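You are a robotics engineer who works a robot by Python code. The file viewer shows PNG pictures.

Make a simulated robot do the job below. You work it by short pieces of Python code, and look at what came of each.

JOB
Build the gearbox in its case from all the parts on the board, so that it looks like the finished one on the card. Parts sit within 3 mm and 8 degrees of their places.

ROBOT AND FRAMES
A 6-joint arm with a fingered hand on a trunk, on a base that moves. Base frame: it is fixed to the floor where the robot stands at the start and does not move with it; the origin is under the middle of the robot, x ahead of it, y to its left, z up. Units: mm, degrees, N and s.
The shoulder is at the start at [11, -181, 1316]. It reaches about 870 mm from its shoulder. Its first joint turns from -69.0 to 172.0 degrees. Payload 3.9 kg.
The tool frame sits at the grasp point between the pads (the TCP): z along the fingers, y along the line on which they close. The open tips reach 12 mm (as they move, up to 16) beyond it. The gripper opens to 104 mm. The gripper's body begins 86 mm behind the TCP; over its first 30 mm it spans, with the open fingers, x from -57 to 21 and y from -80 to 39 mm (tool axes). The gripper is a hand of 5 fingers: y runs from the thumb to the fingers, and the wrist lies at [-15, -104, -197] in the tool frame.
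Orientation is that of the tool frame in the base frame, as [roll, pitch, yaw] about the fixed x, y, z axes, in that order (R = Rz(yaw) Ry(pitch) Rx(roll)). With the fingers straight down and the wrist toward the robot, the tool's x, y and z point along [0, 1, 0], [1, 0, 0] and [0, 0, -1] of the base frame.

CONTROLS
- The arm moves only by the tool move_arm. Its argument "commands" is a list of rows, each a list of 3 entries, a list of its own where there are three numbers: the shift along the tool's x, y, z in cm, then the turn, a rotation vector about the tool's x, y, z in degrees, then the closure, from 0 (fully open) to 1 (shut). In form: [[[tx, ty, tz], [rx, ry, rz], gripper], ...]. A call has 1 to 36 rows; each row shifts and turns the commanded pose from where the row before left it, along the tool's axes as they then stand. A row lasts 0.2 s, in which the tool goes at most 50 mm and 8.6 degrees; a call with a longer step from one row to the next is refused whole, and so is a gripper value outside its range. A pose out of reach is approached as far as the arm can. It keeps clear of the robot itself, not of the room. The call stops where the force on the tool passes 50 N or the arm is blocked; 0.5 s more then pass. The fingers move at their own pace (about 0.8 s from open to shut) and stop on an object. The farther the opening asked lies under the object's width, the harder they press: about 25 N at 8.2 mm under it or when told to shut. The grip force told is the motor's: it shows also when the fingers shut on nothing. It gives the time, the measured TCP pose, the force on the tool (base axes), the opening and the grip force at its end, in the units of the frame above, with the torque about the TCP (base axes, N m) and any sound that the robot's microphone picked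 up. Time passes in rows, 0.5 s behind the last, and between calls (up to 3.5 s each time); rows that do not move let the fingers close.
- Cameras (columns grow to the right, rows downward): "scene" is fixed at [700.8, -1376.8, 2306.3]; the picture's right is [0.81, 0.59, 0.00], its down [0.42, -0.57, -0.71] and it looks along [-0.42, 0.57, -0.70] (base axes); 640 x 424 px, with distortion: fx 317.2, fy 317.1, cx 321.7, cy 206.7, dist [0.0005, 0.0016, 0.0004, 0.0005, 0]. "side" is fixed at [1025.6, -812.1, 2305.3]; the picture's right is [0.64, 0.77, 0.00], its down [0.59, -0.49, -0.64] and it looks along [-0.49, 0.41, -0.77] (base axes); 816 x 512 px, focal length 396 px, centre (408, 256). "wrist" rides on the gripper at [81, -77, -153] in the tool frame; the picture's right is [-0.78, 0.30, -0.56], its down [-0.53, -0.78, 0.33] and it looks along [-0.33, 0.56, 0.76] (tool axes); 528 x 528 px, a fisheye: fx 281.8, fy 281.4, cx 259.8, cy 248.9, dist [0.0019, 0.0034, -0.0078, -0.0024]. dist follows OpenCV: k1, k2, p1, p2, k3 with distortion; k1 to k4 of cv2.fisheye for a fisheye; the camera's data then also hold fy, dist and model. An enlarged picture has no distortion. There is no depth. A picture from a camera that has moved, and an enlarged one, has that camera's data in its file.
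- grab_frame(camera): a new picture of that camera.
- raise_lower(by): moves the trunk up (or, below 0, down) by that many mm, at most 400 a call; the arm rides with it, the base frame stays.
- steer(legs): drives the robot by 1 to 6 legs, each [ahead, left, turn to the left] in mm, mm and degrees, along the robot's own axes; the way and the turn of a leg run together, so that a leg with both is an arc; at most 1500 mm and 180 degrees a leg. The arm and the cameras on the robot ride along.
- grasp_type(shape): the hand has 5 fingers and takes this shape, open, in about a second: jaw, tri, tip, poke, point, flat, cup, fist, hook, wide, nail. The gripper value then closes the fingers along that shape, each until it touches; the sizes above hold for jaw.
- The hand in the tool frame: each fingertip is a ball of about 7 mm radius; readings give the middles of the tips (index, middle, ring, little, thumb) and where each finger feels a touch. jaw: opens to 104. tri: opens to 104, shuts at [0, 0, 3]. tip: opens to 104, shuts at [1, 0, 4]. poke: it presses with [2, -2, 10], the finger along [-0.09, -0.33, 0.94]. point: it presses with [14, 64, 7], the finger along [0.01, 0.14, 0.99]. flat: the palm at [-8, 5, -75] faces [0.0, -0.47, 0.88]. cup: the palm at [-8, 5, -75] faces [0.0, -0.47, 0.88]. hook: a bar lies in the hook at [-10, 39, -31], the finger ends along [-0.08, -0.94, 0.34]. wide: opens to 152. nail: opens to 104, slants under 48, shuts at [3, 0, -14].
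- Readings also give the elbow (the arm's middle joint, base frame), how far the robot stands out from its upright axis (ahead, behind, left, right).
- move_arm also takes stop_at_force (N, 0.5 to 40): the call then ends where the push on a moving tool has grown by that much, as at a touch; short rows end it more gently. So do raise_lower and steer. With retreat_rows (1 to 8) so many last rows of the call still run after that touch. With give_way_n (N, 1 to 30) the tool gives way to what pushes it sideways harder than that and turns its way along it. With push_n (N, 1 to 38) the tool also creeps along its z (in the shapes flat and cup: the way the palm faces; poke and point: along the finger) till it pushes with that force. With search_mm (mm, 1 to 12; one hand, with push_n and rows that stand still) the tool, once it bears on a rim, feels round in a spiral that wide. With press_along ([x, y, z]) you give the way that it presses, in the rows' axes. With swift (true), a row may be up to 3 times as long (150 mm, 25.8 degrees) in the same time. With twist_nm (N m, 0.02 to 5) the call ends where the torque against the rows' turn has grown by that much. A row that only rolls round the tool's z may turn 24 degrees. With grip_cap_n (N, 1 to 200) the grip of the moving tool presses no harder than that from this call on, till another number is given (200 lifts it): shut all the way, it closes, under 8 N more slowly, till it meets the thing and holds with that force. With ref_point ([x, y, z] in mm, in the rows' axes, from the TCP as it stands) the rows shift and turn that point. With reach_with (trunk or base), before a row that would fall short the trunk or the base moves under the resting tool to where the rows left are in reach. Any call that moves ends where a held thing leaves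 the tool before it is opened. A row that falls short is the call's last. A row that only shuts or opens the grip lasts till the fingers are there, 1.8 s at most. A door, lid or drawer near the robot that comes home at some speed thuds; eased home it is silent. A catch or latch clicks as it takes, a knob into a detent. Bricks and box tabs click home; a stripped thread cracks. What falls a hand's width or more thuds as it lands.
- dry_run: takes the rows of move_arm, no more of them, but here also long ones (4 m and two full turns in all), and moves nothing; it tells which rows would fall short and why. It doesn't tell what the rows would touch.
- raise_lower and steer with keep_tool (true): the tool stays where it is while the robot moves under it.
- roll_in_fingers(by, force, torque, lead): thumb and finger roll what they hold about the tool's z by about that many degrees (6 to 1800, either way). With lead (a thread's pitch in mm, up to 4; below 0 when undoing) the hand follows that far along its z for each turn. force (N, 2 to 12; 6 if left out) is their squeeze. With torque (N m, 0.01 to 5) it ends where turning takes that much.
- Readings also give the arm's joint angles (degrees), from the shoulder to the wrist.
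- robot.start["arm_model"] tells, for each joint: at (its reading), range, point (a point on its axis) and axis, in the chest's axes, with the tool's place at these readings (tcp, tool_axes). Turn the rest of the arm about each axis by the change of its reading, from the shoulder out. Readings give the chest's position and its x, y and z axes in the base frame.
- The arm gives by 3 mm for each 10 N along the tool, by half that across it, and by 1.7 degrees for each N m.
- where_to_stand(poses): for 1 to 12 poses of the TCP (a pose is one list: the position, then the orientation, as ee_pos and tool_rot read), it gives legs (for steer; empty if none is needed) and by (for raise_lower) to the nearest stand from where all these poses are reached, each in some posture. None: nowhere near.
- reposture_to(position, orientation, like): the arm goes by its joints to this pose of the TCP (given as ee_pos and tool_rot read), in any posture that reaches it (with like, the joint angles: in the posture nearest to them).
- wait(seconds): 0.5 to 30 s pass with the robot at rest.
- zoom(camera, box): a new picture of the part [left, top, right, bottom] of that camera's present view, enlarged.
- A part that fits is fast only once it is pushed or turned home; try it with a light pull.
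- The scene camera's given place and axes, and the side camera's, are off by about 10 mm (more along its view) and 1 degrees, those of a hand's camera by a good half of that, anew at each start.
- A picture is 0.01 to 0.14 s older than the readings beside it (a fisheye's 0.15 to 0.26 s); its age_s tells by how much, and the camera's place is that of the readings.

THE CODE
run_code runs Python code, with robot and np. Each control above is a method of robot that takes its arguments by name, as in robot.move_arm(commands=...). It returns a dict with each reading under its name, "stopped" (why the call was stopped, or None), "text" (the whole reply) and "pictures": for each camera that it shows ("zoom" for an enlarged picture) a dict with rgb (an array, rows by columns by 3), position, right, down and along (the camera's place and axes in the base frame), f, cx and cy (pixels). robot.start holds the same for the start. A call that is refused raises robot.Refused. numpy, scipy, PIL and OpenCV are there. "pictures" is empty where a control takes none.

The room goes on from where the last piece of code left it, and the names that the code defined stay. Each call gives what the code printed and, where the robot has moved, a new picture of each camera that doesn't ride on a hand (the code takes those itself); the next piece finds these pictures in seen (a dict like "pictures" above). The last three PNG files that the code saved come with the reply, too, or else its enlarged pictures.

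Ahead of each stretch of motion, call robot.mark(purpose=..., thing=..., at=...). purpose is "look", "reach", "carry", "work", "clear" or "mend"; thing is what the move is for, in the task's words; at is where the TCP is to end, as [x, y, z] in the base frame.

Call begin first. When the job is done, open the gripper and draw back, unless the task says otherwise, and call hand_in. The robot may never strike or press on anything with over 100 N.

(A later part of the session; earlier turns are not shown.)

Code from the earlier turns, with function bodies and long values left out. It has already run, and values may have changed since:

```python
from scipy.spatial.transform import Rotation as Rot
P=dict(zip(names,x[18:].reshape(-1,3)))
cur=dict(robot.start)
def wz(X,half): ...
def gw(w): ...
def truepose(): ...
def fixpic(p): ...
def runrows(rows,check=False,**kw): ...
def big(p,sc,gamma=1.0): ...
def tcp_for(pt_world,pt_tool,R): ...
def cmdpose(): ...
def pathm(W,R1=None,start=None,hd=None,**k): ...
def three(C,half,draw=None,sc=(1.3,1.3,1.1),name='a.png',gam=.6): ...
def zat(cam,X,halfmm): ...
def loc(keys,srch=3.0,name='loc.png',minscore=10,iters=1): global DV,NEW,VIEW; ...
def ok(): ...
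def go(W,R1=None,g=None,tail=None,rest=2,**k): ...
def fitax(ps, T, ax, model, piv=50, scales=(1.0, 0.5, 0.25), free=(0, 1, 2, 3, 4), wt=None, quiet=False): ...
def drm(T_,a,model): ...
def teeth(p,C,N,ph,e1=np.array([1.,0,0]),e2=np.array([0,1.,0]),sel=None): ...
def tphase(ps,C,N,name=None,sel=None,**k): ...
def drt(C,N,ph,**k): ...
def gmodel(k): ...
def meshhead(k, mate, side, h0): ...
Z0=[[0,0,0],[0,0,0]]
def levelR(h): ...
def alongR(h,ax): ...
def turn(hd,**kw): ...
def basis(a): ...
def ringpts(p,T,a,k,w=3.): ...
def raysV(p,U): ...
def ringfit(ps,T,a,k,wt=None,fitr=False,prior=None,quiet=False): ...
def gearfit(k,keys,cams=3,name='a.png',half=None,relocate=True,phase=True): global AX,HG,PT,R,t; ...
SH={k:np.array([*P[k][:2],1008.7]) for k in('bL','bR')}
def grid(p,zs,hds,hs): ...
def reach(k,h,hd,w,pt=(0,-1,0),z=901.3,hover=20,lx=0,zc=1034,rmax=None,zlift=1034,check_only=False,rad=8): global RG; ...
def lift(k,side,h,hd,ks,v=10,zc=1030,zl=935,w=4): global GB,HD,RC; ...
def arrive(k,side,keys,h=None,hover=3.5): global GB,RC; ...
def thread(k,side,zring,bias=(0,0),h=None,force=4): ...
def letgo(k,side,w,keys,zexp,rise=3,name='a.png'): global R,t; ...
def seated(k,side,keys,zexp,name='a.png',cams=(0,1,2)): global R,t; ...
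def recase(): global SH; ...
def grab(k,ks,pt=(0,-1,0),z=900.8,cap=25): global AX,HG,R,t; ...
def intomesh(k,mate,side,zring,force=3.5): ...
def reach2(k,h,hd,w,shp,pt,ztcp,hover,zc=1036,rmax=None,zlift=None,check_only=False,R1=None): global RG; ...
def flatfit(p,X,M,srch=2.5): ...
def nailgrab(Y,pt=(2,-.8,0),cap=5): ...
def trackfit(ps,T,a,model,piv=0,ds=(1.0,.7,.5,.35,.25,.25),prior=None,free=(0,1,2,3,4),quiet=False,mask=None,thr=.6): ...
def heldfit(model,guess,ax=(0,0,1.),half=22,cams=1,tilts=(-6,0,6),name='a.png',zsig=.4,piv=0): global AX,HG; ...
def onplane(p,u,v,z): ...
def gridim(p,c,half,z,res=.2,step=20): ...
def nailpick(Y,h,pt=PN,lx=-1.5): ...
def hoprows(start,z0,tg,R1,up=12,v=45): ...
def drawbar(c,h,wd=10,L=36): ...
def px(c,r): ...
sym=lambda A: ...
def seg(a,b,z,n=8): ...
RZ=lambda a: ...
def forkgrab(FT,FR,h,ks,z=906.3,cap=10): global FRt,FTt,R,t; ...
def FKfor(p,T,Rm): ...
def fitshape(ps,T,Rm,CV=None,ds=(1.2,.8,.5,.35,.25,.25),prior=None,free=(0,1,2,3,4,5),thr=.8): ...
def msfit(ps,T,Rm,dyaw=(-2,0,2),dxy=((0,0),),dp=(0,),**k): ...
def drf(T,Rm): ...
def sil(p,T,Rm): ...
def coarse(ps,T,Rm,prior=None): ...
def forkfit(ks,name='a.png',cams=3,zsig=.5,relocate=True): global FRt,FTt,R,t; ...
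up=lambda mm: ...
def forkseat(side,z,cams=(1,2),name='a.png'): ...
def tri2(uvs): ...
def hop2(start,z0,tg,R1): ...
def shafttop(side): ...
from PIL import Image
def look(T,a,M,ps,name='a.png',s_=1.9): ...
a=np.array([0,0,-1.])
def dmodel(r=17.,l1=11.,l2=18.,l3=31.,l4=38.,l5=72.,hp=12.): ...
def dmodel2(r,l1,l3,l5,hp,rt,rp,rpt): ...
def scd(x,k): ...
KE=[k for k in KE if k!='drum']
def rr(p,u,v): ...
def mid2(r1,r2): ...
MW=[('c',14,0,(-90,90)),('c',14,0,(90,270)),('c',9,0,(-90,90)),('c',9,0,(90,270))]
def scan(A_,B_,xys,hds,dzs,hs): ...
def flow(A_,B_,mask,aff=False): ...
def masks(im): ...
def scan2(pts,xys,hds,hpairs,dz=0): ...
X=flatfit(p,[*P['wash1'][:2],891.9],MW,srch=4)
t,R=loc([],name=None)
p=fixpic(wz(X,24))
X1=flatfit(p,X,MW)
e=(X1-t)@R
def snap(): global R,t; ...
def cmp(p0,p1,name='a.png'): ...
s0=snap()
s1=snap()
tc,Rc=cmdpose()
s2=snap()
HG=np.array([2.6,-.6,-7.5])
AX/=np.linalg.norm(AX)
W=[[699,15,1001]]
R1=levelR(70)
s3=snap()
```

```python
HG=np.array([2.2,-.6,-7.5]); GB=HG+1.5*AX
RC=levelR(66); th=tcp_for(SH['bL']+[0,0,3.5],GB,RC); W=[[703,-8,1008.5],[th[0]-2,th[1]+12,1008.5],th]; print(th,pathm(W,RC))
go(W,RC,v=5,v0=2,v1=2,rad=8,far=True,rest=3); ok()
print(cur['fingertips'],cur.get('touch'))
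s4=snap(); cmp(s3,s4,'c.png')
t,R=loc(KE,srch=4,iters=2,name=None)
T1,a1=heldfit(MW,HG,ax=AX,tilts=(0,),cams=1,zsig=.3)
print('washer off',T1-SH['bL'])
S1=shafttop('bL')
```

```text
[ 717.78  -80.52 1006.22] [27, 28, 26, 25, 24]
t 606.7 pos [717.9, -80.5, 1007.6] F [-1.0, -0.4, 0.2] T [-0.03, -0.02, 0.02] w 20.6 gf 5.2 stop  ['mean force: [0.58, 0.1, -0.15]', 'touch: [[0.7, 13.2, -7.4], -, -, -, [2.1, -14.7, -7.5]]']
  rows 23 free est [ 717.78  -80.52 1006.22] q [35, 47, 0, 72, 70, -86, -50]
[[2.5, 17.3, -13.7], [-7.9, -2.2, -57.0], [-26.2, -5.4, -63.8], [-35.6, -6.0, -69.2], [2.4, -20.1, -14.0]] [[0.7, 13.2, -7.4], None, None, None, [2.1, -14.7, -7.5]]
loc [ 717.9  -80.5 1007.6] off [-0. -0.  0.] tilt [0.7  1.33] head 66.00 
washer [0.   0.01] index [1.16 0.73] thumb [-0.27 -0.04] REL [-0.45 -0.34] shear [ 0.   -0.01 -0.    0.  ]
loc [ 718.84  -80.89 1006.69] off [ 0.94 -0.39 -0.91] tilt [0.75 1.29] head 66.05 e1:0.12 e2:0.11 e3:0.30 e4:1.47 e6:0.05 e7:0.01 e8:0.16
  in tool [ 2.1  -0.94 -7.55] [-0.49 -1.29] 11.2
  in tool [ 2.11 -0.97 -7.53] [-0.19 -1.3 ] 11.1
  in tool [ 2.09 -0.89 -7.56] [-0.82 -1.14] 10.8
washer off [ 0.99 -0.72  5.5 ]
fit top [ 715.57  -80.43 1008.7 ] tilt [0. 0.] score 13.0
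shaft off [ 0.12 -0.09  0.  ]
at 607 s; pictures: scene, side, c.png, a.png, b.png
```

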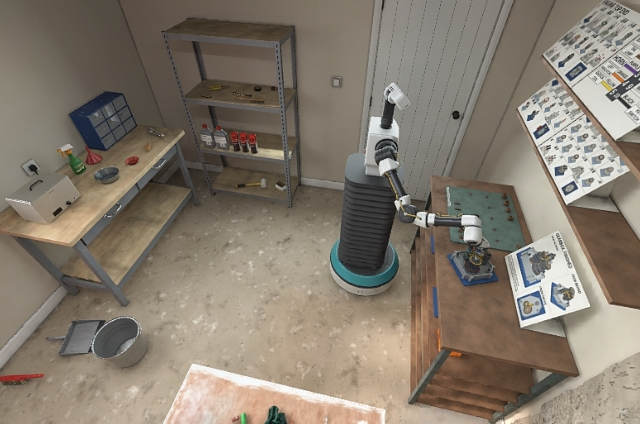

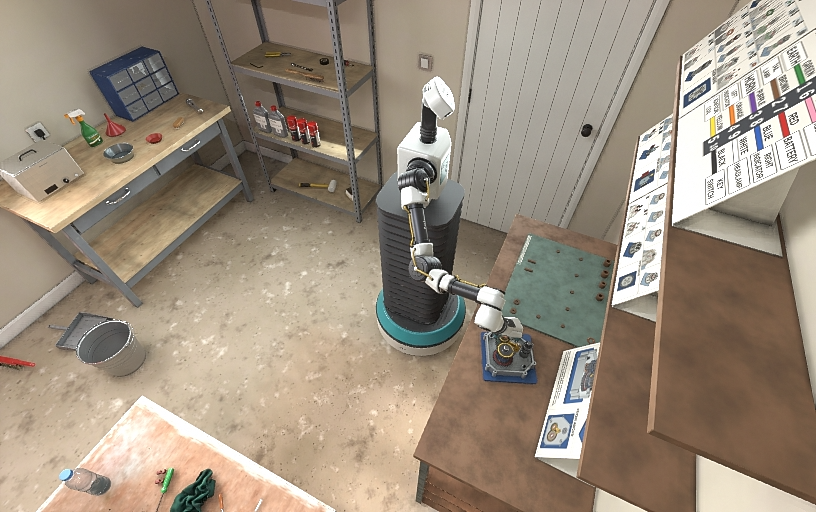

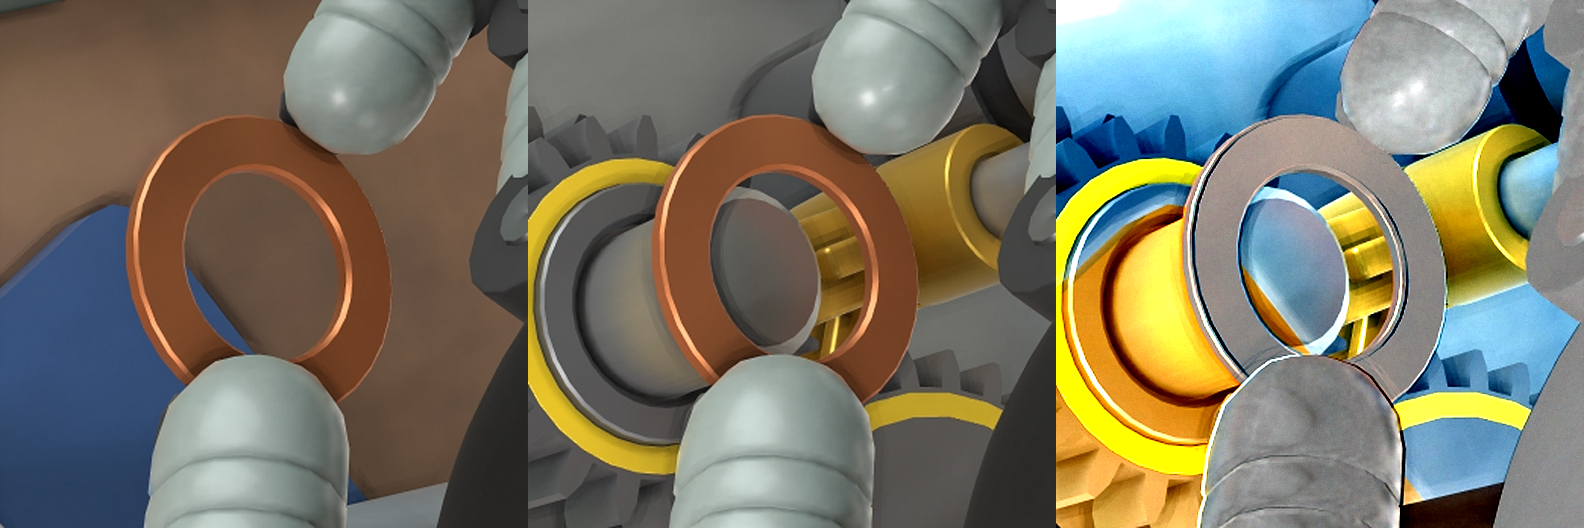

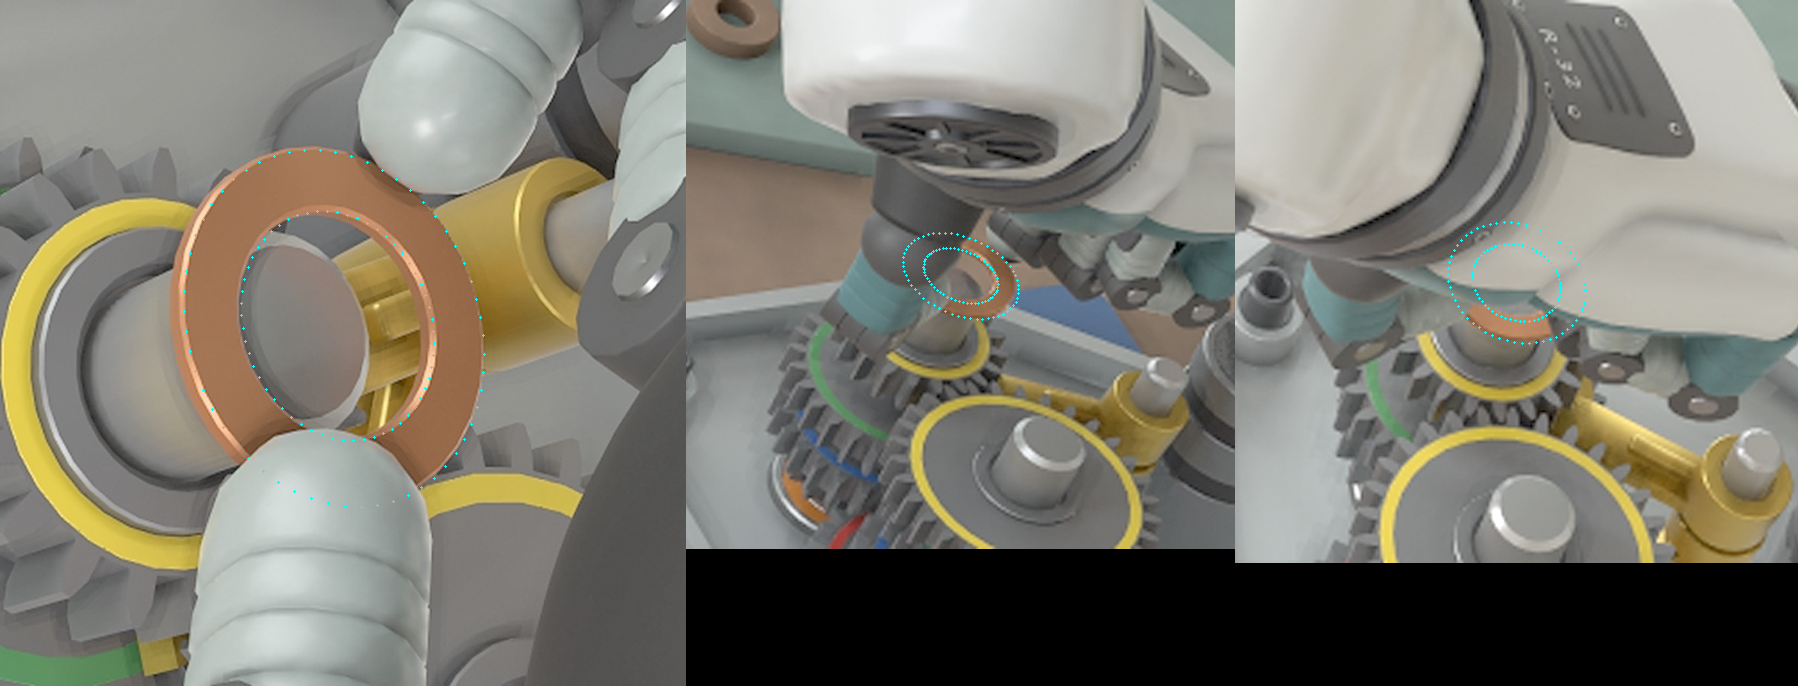

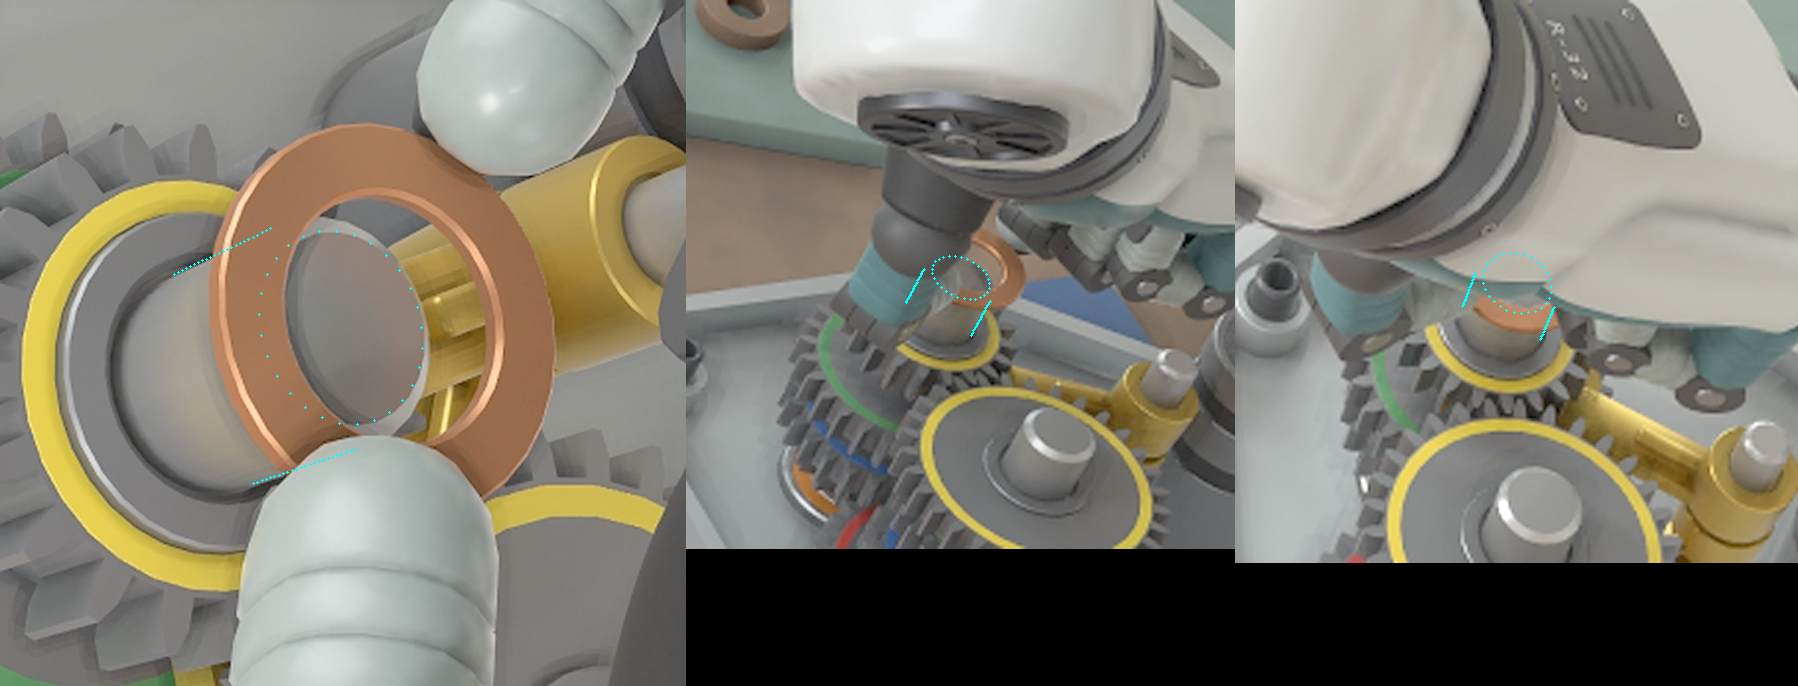

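```python
GB=HG+1.5*AX; RC=levelR(66)
a_=tcp_for(S1+[0,0,1.5],GB,RC); b_=tcp_for([S1[0],S1[1],997.5],HG,RC)
robot.mark(purpose='carry',thing='copper washer',at=np.round(b_,1).tolist())
go([a_,b_],RC,rspan=(0,.15),v=2.5,v0=1.2,v1=2,w=1.5,rad=.5,kw=dict(stop_at_force=2.5),rest=2)
print(cur['stopped'],cur['fingertips'],cur.get('touch'))
t,R=loc(KE,srch=4,iters=2,name=None)
T1,a1=heldfit(MW,HG,ax=AX,tilts=(0,),cams=1,zsig=.5); print('washer',T1,T1-S1)
```

```text
t 608.4 pos [717.9, -78.6, 997.5] F [0.4, -0.4, -0.9] T [-0.01, -0.01, 0.01] w 21.1 gf 5.3 stop stopped in row 6: the force on the tool changed by as much as was aske ['touch: [[2.3, 13.6, -7.3], -, -, -, [2.9, -15.6, -6.4]]']
  rows 9 NOT free est [717.9 -78.6 997.5] q [35, 46, 0, 70, 70, -86, -50]
stopped in row 6: the force on the tool changed by as much as was asked; the commanded pose now lies on the row's line, as far along as the tool got [[2.5, 17.3, -13.7], [-7.9, -2.2, -57.0], [-26.2, -5.4, -63.8], [-35.6, -6.0, -69.2], [2.4, -20.1, -14.0]] [[2.3, 13.6, -7.3], None, None, None, [2.9, -15.6, -6.4]]
loc [717.8  -80.   998.25] off [-0.1  -1.4   0.75] tilt [0.01 1.37] head 66.00 e1:0.14 e2:0.02 e3:0.18 e6:0.07 e7:0.05 e8:0.11
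  in tool [ 3.31 -0.98 -7.86] [-23.62   1.65] 11.7
  in tool [ 3.08 -1.19 -8.  ] [-23.14   0.29] 11.5
  in tool [ 0.73 -0.39 -7.46] [-1.18 -3.19] 8.1
washer [ 714.38  -79.73 1006.11] [-1.19  0.7  -2.59]
at 609 s; pictures: scene, side, a.png
```

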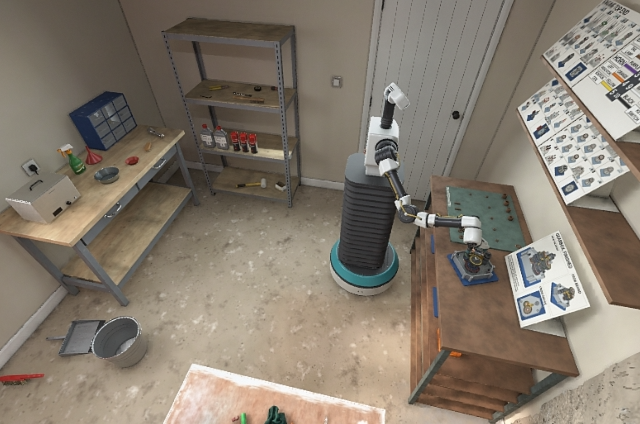

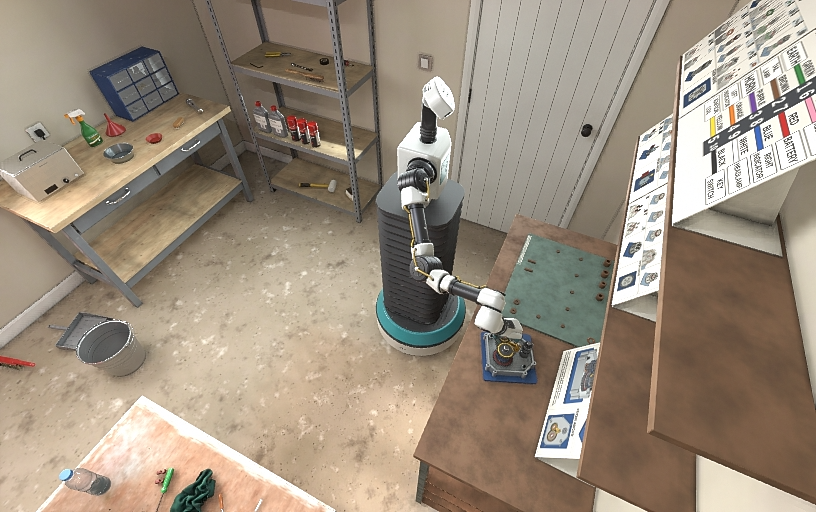

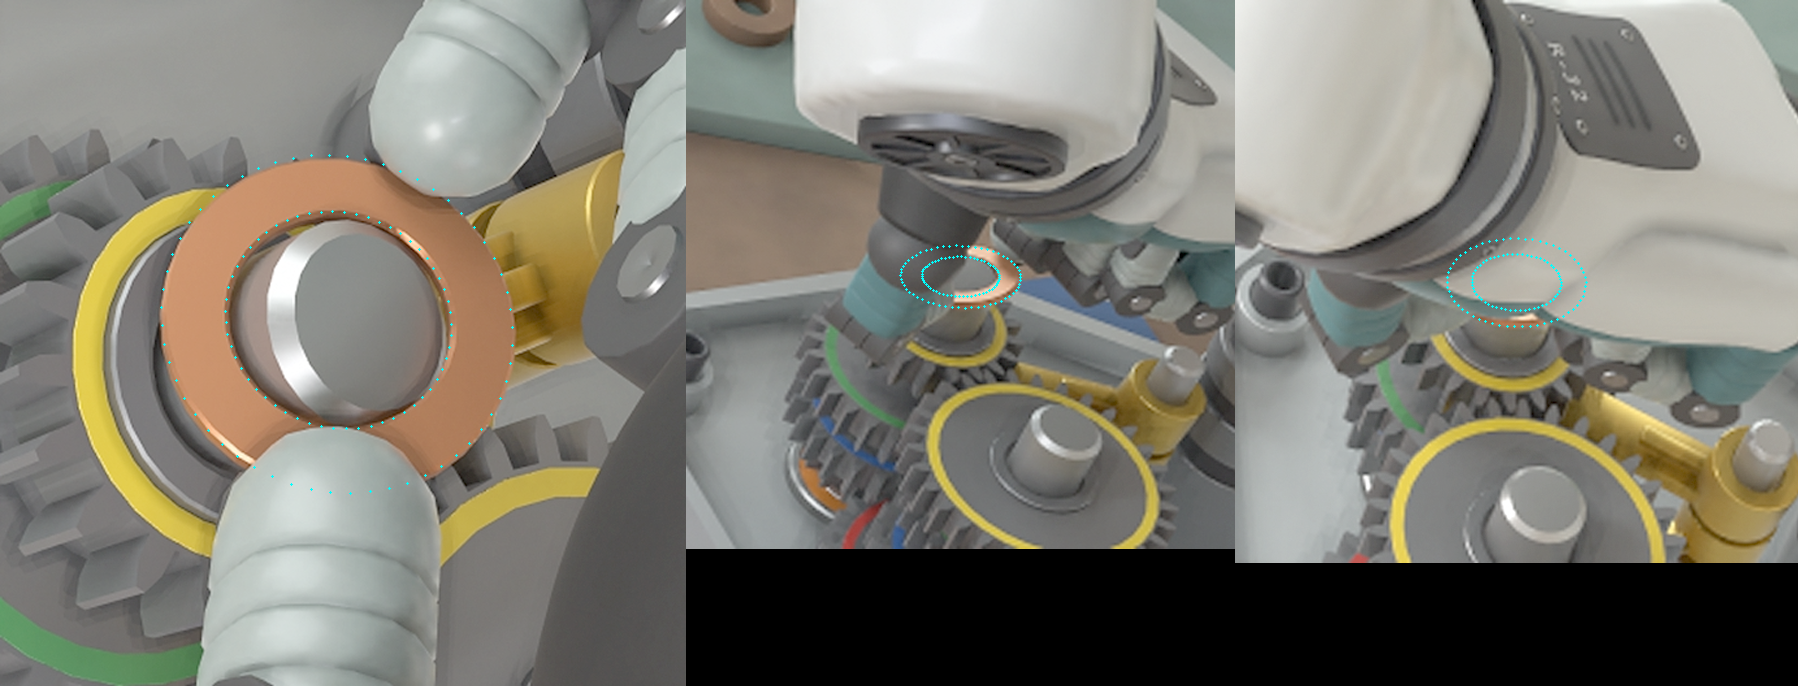

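```python
pw=fixpic(wz(T1,17)); Image.fromarray(big(pw,1.6,.6)).save('b.png')
MSH=[('c',7.0,0,(-90,90)),('c',7.0,0,(90,270)),('c',8.5,1.5,(-70,70))]
S2,_=fitax([pw],S1.copy(),a,MSH,piv=0,scales=(.3,.15),free=(0,1))
MW2=[('c',13.7,0,(-90,90)),('c',13.7,0,(90,270)),('c',9.3,0,(-90,90)),('c',9.3,0,(90,270))]
for M_ in(MW,MW2):
    T2,a2=trackfit([pw],T1,a1,M_,piv=0,prior=lambda T_,b:(((T_-t)@R)[2]+7.5)/.3*3,quiet=True)[:2]; print('washer in tool',(T2-t)@R,np.degrees(np.arcsin((R.T@a2)[:2])),'shaft in tool',(S2-t)@R)
im=big(pw,1.6,.6); drm(T2,a2,MW2)(im,pw,1.6); drm(S2,a,MSH)(im,pw,1.6); Image.fromarray(im).save('a.png')
pz=zat('scene',T1,16); im=big(pz,1.6,.6); Image.fromarray(im).save('c.png')
```

```text
fit top [ 715.53  -80.55 1008.7 ] tilt [0. 0.] score 11.7
washer in tool [ 3.18 -0.99 -7.68] [-26.27  -0.41] shaft in tool [  1.95  -1.2  -10.46]
washer in tool [ 3.   -0.55 -7.49] [-28.01  -0.01] shaft in tool [  1.95  -1.2  -10.46]
at 609 s; pictures: b.png, a.png, c.png
```

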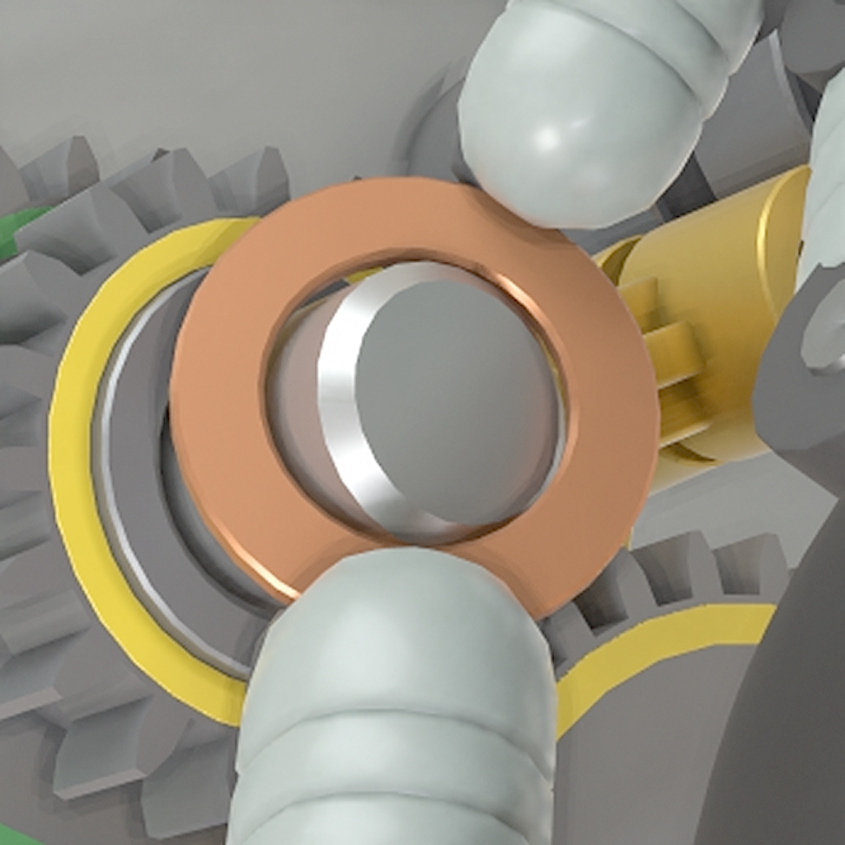

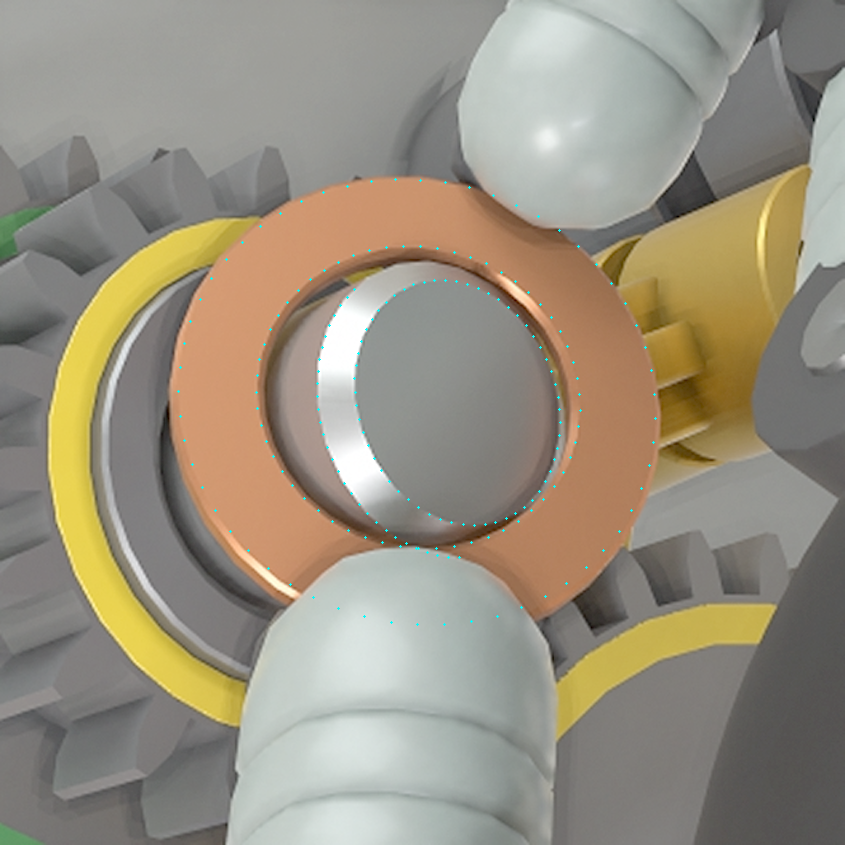

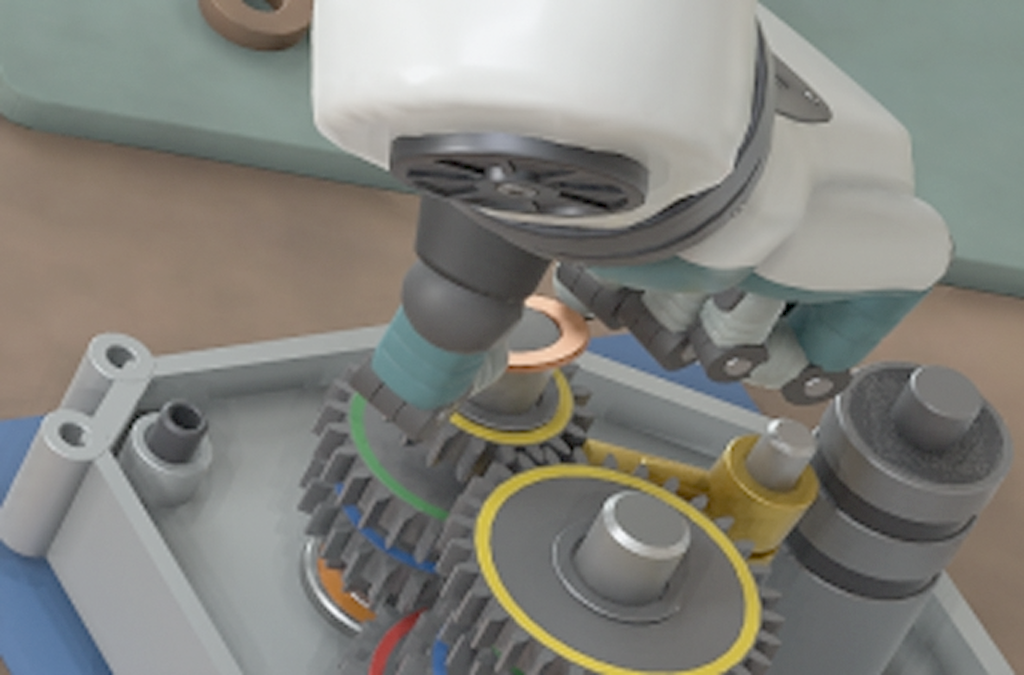

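```python
t,R=truepose(); Cm=np.array([2.66,-.7,-6.85]); Cw0=t+R@Cm
robot.mark(purpose='mend',thing='copper washer',at=np.round(t,1).tolist())
def about(Cm,dW,rv,n,start,g=1.0,prof=None):
    t0,R0=start; C0=t0+R0@Cm; rows=[]; pp,RR=t0,R0
    for i in range(1,n+1):
        f=i/n; Rn=R0@Rot.from_rotvec(np.radians(rv)*f).as_matrix(); p=C0+(np.array(dW)*f if prof is None else prof(f))-Rn@Cm
        rows.append([(RR.T@(p-pp)/10).tolist(),np.degrees(Rot.from_matrix(RR.T@Rn).as_rotvec()).tolist(),g]); pp,RR=p,Rn
    return rows
dW=R@np.array([-.75,-.3,0]); dW[2]=0
rows=about(Cm,dW,np.array([0,15.,0]),9,(t,R),prof=lambda f:dW*f+[0,0,.5*np.sin(np.pi*f)])+[Z0+[1.0]]*2
runrows(rows,check=True,stop_at_force=3)
print(cur['stopped'],cur['fingertips'],cur.get('touch'))
t,R=loc(KE,srch=4,iters=2,name=None)
def wstate(guess,ax):
    global T2,a2,S2
    pw=fixpic(wz(t+R@np.array(guess),17)); S2,_=fitax([pw],S1.copy(),a,MSH,piv=0,scales=(.3,.15),free=(0,1)); out=[]
    for q in(-12,-6,0,6,12):
        b=Rot.from_euler('y',q,degrees=True).as_matrix()@np.array(ax)
        out.append(trackfit([pw],t+R@np.array(guess),R@b,MW2,piv=0,prior=lambda T_,b:(((T_-t)@R)[2]-guess[2])/.3*3,quiet=True))
    T2,a2=max(out,key=lambda o:o[2])[:2]; print('washer in tool',(T2-t)@R,'tilt in tool',np.degrees(np.arcsin((R.T@a2)[:2])),'world tilt',np.degrees(np.arcsin(a2[:2])),'mid - shaft',T2+.75*a2-S2)
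    im=big(pw,1.4,.6); drm(T2,a2,MW2)(im,pw,1.4); drm(S2,a,MSH)(im,pw,1.4); pz=zat('scene',T2,16); i2=big(pz,im.shape[0]/424,.6)[:im.shape[0]]
    Image.fromarray(np.hstack([im[:i2.shape[0]],i2])).save('a.png')
wstate([3,-.6,-7.5],[-.42,0,.907])
```

```text
t 611.8 pos [716.7, -79.3, 997.9] F [0.6, 1.3, 0.5] T [-0.04, 0.0, -0.02] w 20.9 gf 4.8 stop  ['mean force: [0.06, 0.39, -0.05]', 'touch: [[2.1, 12.9, -7.3], -, -, -, [2.5, -15.4, -6.6]]']
  rows 11 free est [716.66 -79.81 997.81] head 66.0 q [56, 41, 0, 39, 63, -98, -59]
None [[2.5, 17.3, -13.7], [-7.9, -2.2, -57.0], [-26.2, -5.4, -63.8], [-35.6, -6.0, -69.2], [2.5, -20.0, -15.2]] [[2.1, 12.9, -7.3], None, None, None, [2.5, -15.4, -6.6]]
loc [716.2  -80.67 998.82] off [-0.5  -1.37  0.92] tilt [-13.6    7.44] head 65.59 e1:0.08 e2:0.20 e3:3.05 e6:0.02 e7:0.04 e8:0.12
fit top [ 715.01  -81.28 1008.7 ] tilt [0. 0.] score 11.5
washer in tool [ 3.32 -0.73 -7.81] tilt in tool [-23.43  -0.73] world tilt [ 7.27 -2.79] mid - shaft [-0.09  0.2  -2.22]
at 614 s; pictures: scene, side, a.png
```

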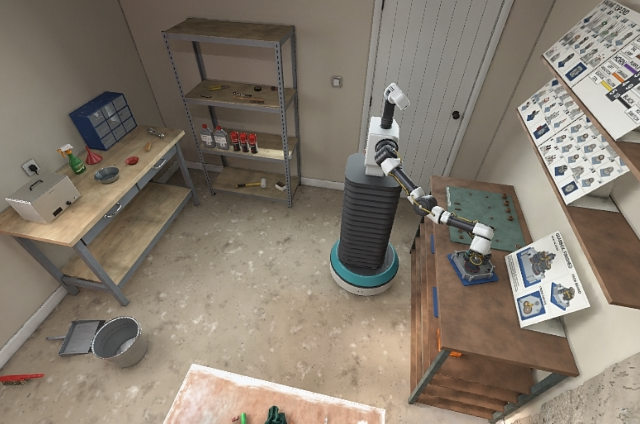

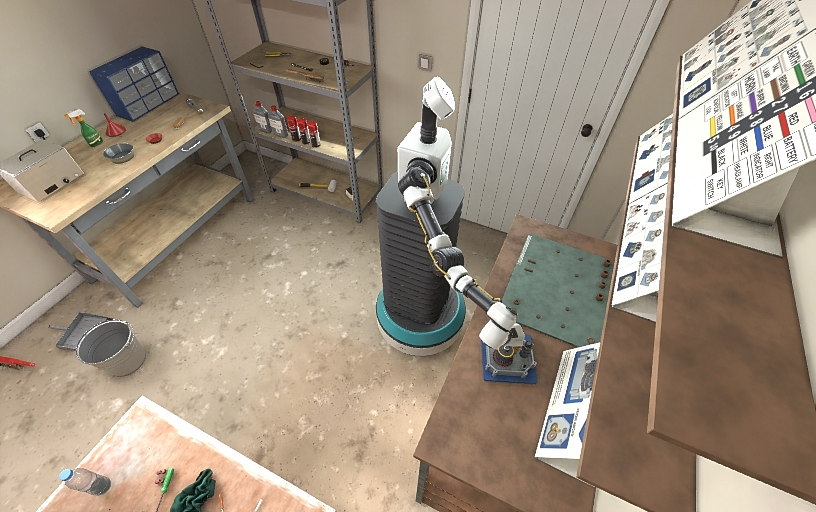

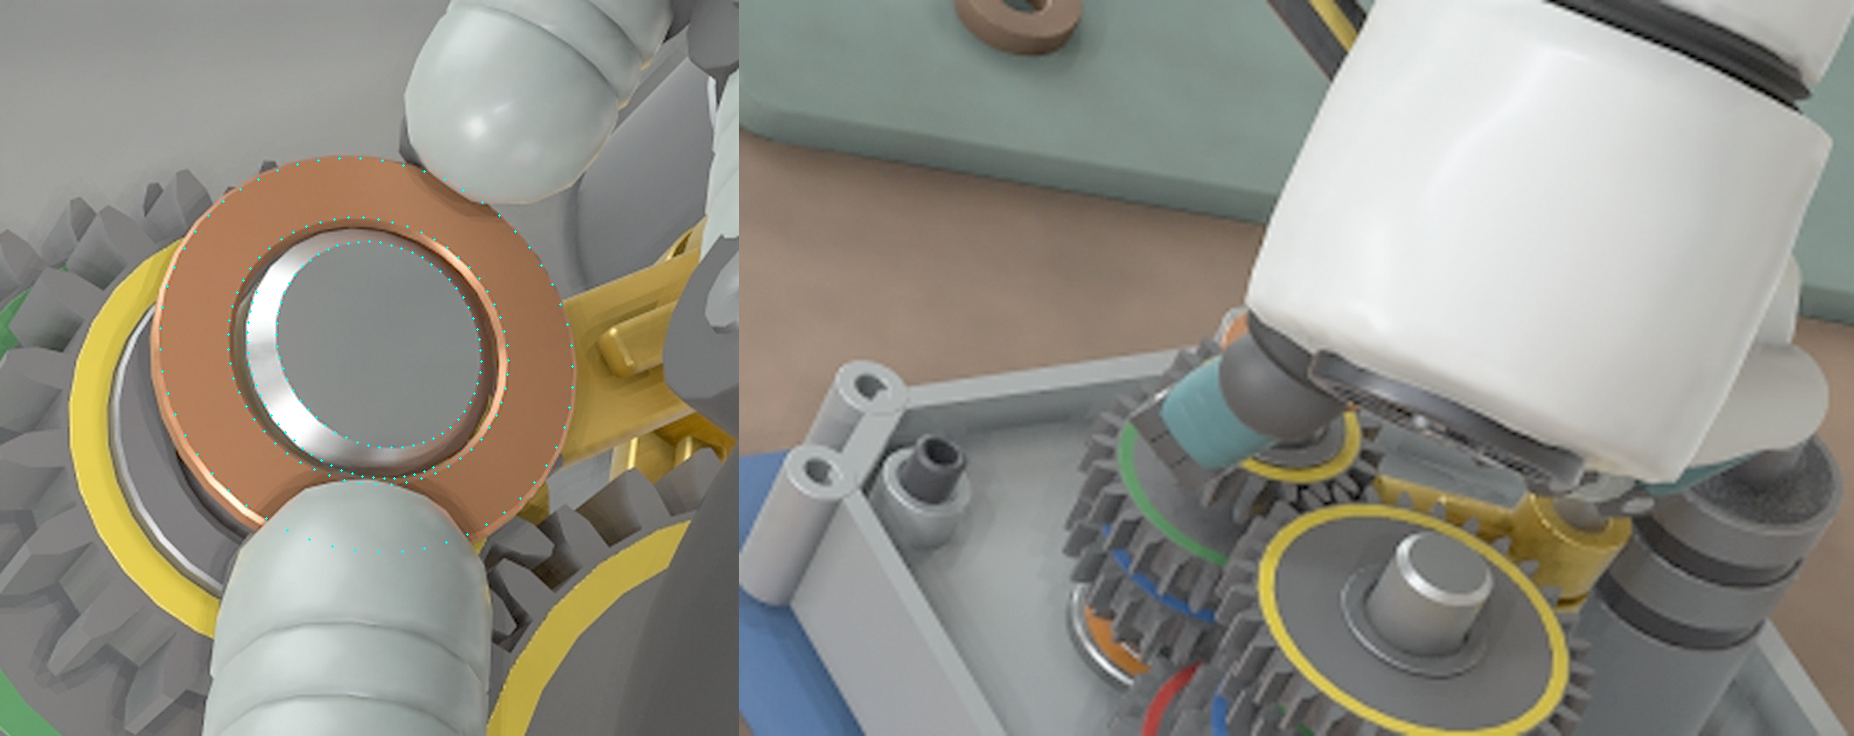

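```python
robot.mark(purpose='clear',thing='copper washer',at=np.round(truepose()[0]+[0,0,-2],1).tolist())
runrows([[up(-1),[0,0,0],1.0],[up(-1),[0,0,0],gw(28)],Z0+[gw(34)],Z0+[gw(36)],Z0+[gw(36)]])
print(cur['stopped'],cur['fingertips'],cur.get('touch'))
t,R=loc(KE,srch=4,iters=2,name=None)
Cw=np.array([*P['bL'][:2],993.3]); three(Cw+[0,0,3],26,drm(Cw,a,MW))
```

```text
t 615.6 pos [715.3, -79.8, 996.4] F [-0.4, -0.7, -0.7] T [0.01, 0.01, 0.0] w 35.7 gf 0.1 stop  ['mean force: [-0.41, -0.18, -0.12]']
  rows 5 free est [716.2  -80.67 996.82] head 65.6 q [56, 40, 0, 38, 63, -98, -59]
None [[2.7, 25.5, -14.2], [-8.0, -4.3, -46.9], [-25.5, -8.0, -57.4], [-36.4, -7.5, -62.9], [1.5, -25.8, -14.9]] None
loc [715.62 -80.97 996.55] off [ 0.32 -1.17  0.15] tilt [-13.66   7.44] head 65.57 e1:0.19 e2:0.10 e6:0.02 e7:0.03 e8:0.10
at 616 s; pictures: scene, side, a.png
```

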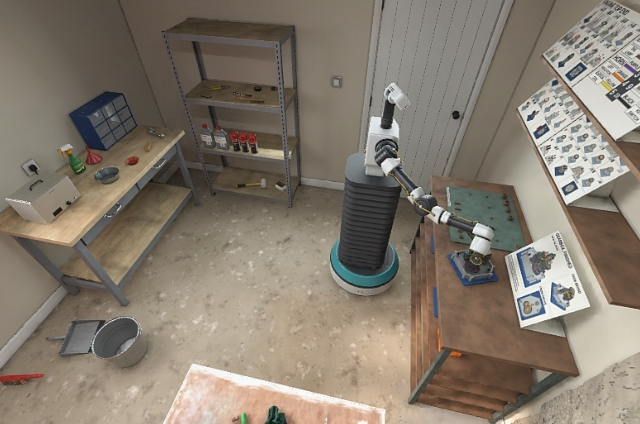

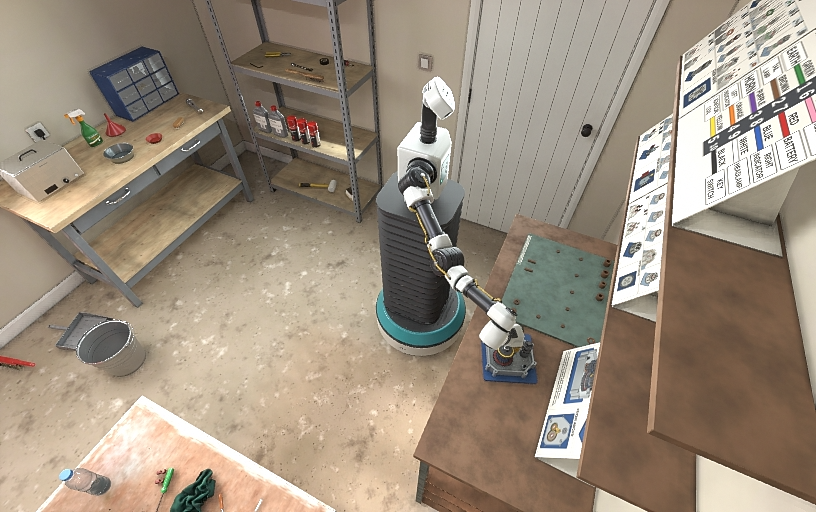

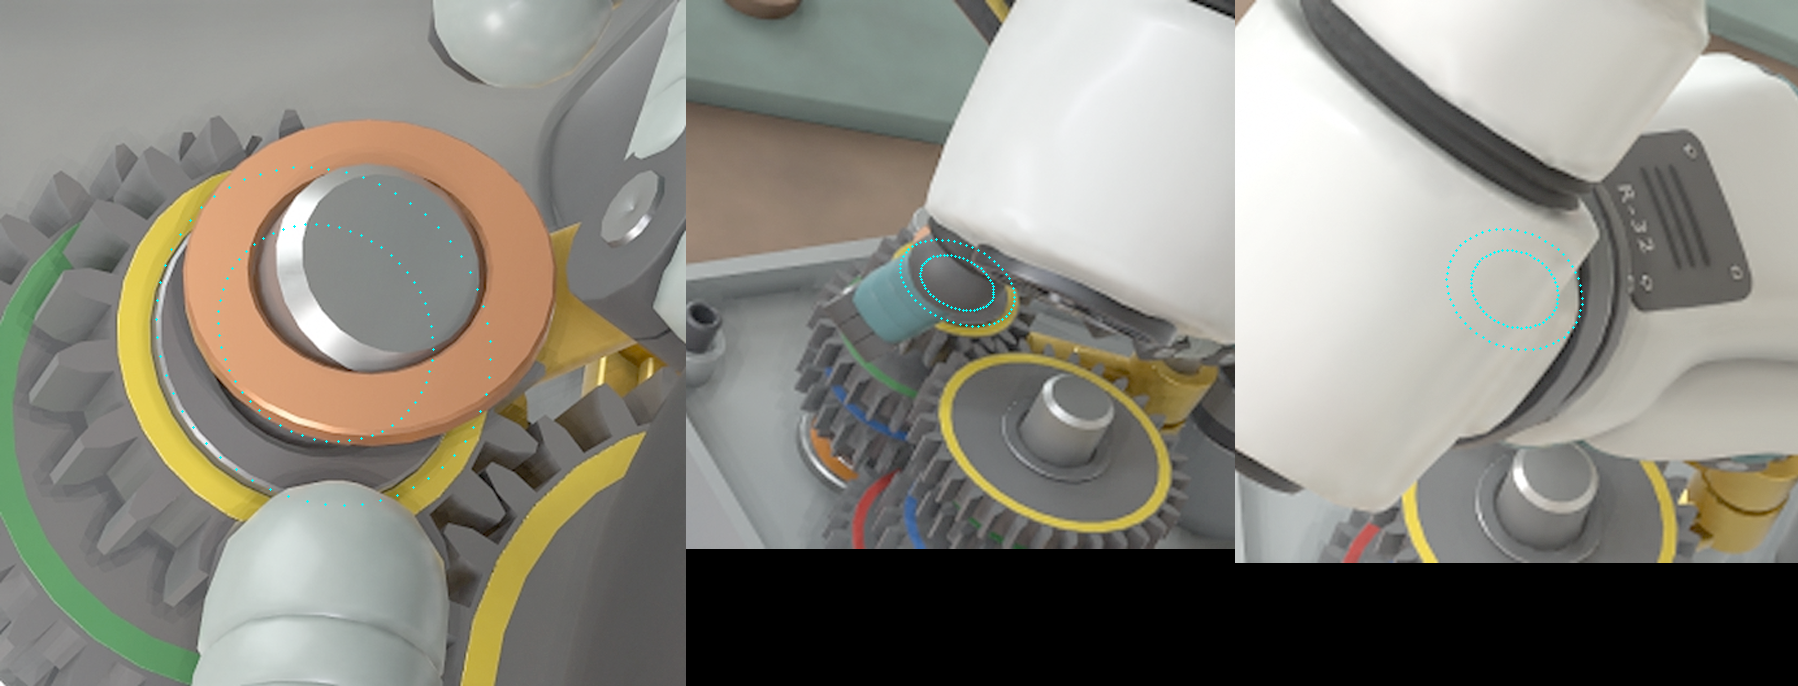

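```python
pw=fixpic(wz(np.array([*S1[:2],1005.]),19)); S2,_=fitax([pw],S1.copy(),a,MSH,piv=0,scales=(.3,.15),free=(0,1)); out=[]
for z_ in(1003.5,1005,1006.5):
    for ang in range(0,360,45):
        b=np.array([np.sin(np.radians(15))*np.cos(np.radians(ang)),np.sin(np.radians(15))*np.sin(np.radians(ang)),-np.cos(np.radians(15))])
        out.append(trackfit([pw],np.array([*S2[:2],z_])-b*.75,b,MW2,piv=0,prior=lambda T_,b:np.linalg.norm((T_+.75*b-S2)[:2])/.3,quiet=True))
out.sort(key=lambda o:-o[2])
for o in out[:5]: print(o[0]+.75*o[1]-S2,'tilt %.1f'%np.degrees(np.arccos(-o[1][2])),'high side at %.0f'%np.degrees(np.arctan2(o[1][1],o[1][0])),round(o[2],1))
T2,a2=out[0][:2]
im=big(pw,1.6,.6); drm(T2,a2,MW2)(im,pw,1.6); drm(S2,a,MSH)(im,pw,1.6); Image.fromarray(im).save('a.png')
print([np.round(t+R@np.array(f)-S2,1) for f in cur['fingertips']])
```

```text
fit top [ 715.37  -80.38 1008.7 ] tilt [0. 0.] score 10.8
[-0.42  0.31 -3.63] tilt 21.2 high side at -32 10.9
[-0.4   0.33 -3.68] tilt 20.9 high side at -32 10.9
[-1.56 -1.04 -1.06] tilt 20.7 high side at -28 10.6
[-1.54 -1.03 -1.09] tilt 20.8 high side at -28 10.6
[-0.76 -0.35 -2.49] tilt 17.4 high side at -30 9.8
[array([11.8, 21.8,  2.8]), array([ 16.7, -13.7,  30.7]), array([ 33. , -25.4,  36. ]), array([ 44.1, -29.9,  38.4]), array([ -8.2, -25.4,   2.1])]
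at 616 s; pictures: a.png
```

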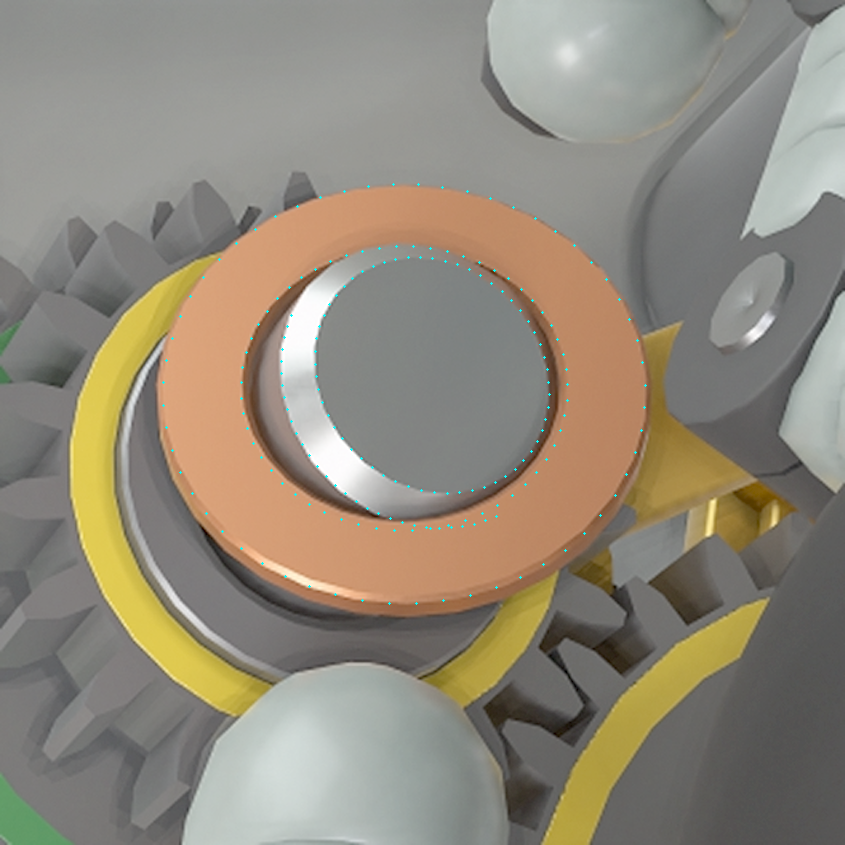

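```python
t,R=truepose(); th_=t+R@np.array([1.6,-26.0,-14.9]); want=S2+np.array([15.3*np.cos(np.radians(-40)),15.3*np.sin(np.radians(-40)),3.3]); sh=want-th_; print(sh)
robot.mark(purpose='mend',thing='copper washer',at=np.round(t+sh,1).tolist())
W=[t+[2,1.5,9.8],t+[sh[0],sh[1],9.8],t+sh]
go(W,None,v=4,v0=3,v1=1.5,rad=3,kw=dict(stop_at_force=2.5),rest=3)
print(cur['stopped'],cur['fingertips'],cur.get('touch'))
t,R=loc(KE,srch=4,iters=2,name=None)
Cw=np.array([*P['bL'][:2],993.3]); three(Cw+[0,0,5],28,drm(Cw,a,MW))
```

```text
[20.08 15.73  1.21]
Traceback (most recent call last):
  File "code305", line 4, in <module>
    go(W,None,v=4,v0=3,v1=1.5,rad=3,kw=dict(stop_at_force=2.5),rest=3)
    ~~^^^^^^^^^^^^^^^^^^^^^^^^^^^^^^^^^^^^^^^^^^^^^^^^^^^^^^^^^^^^^^^^
  File "code89", line 6, in go
    return _go(W,R1,g,tail=tail,**k)
  File "code49", line 10, in go
    if 'every row is in reach' not in d: raise RuntimeError(d)
                                         ^^^^^^^^^^^^^^^^^^^^^
RuntimeError: would fall short: row 9 (row 9: the arm is stretched; short by 4.0 mm and 0.0 degrees; the last pose is in reach with the trunk moved by -50.0 mm; with reach_with the robot looks for a place from which the rows are in reach)
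fingertips at the last pose, as now bent (base frame): [[748.0, -42.0, 1012.0], [753.0, -77.0, 1040.0], [769.0, -87.0, 1045.0], [779.0, -93.0, 1048.0], [727.0, -89.0, 1012.0]]
at 616 s; pictures: scene, side
```

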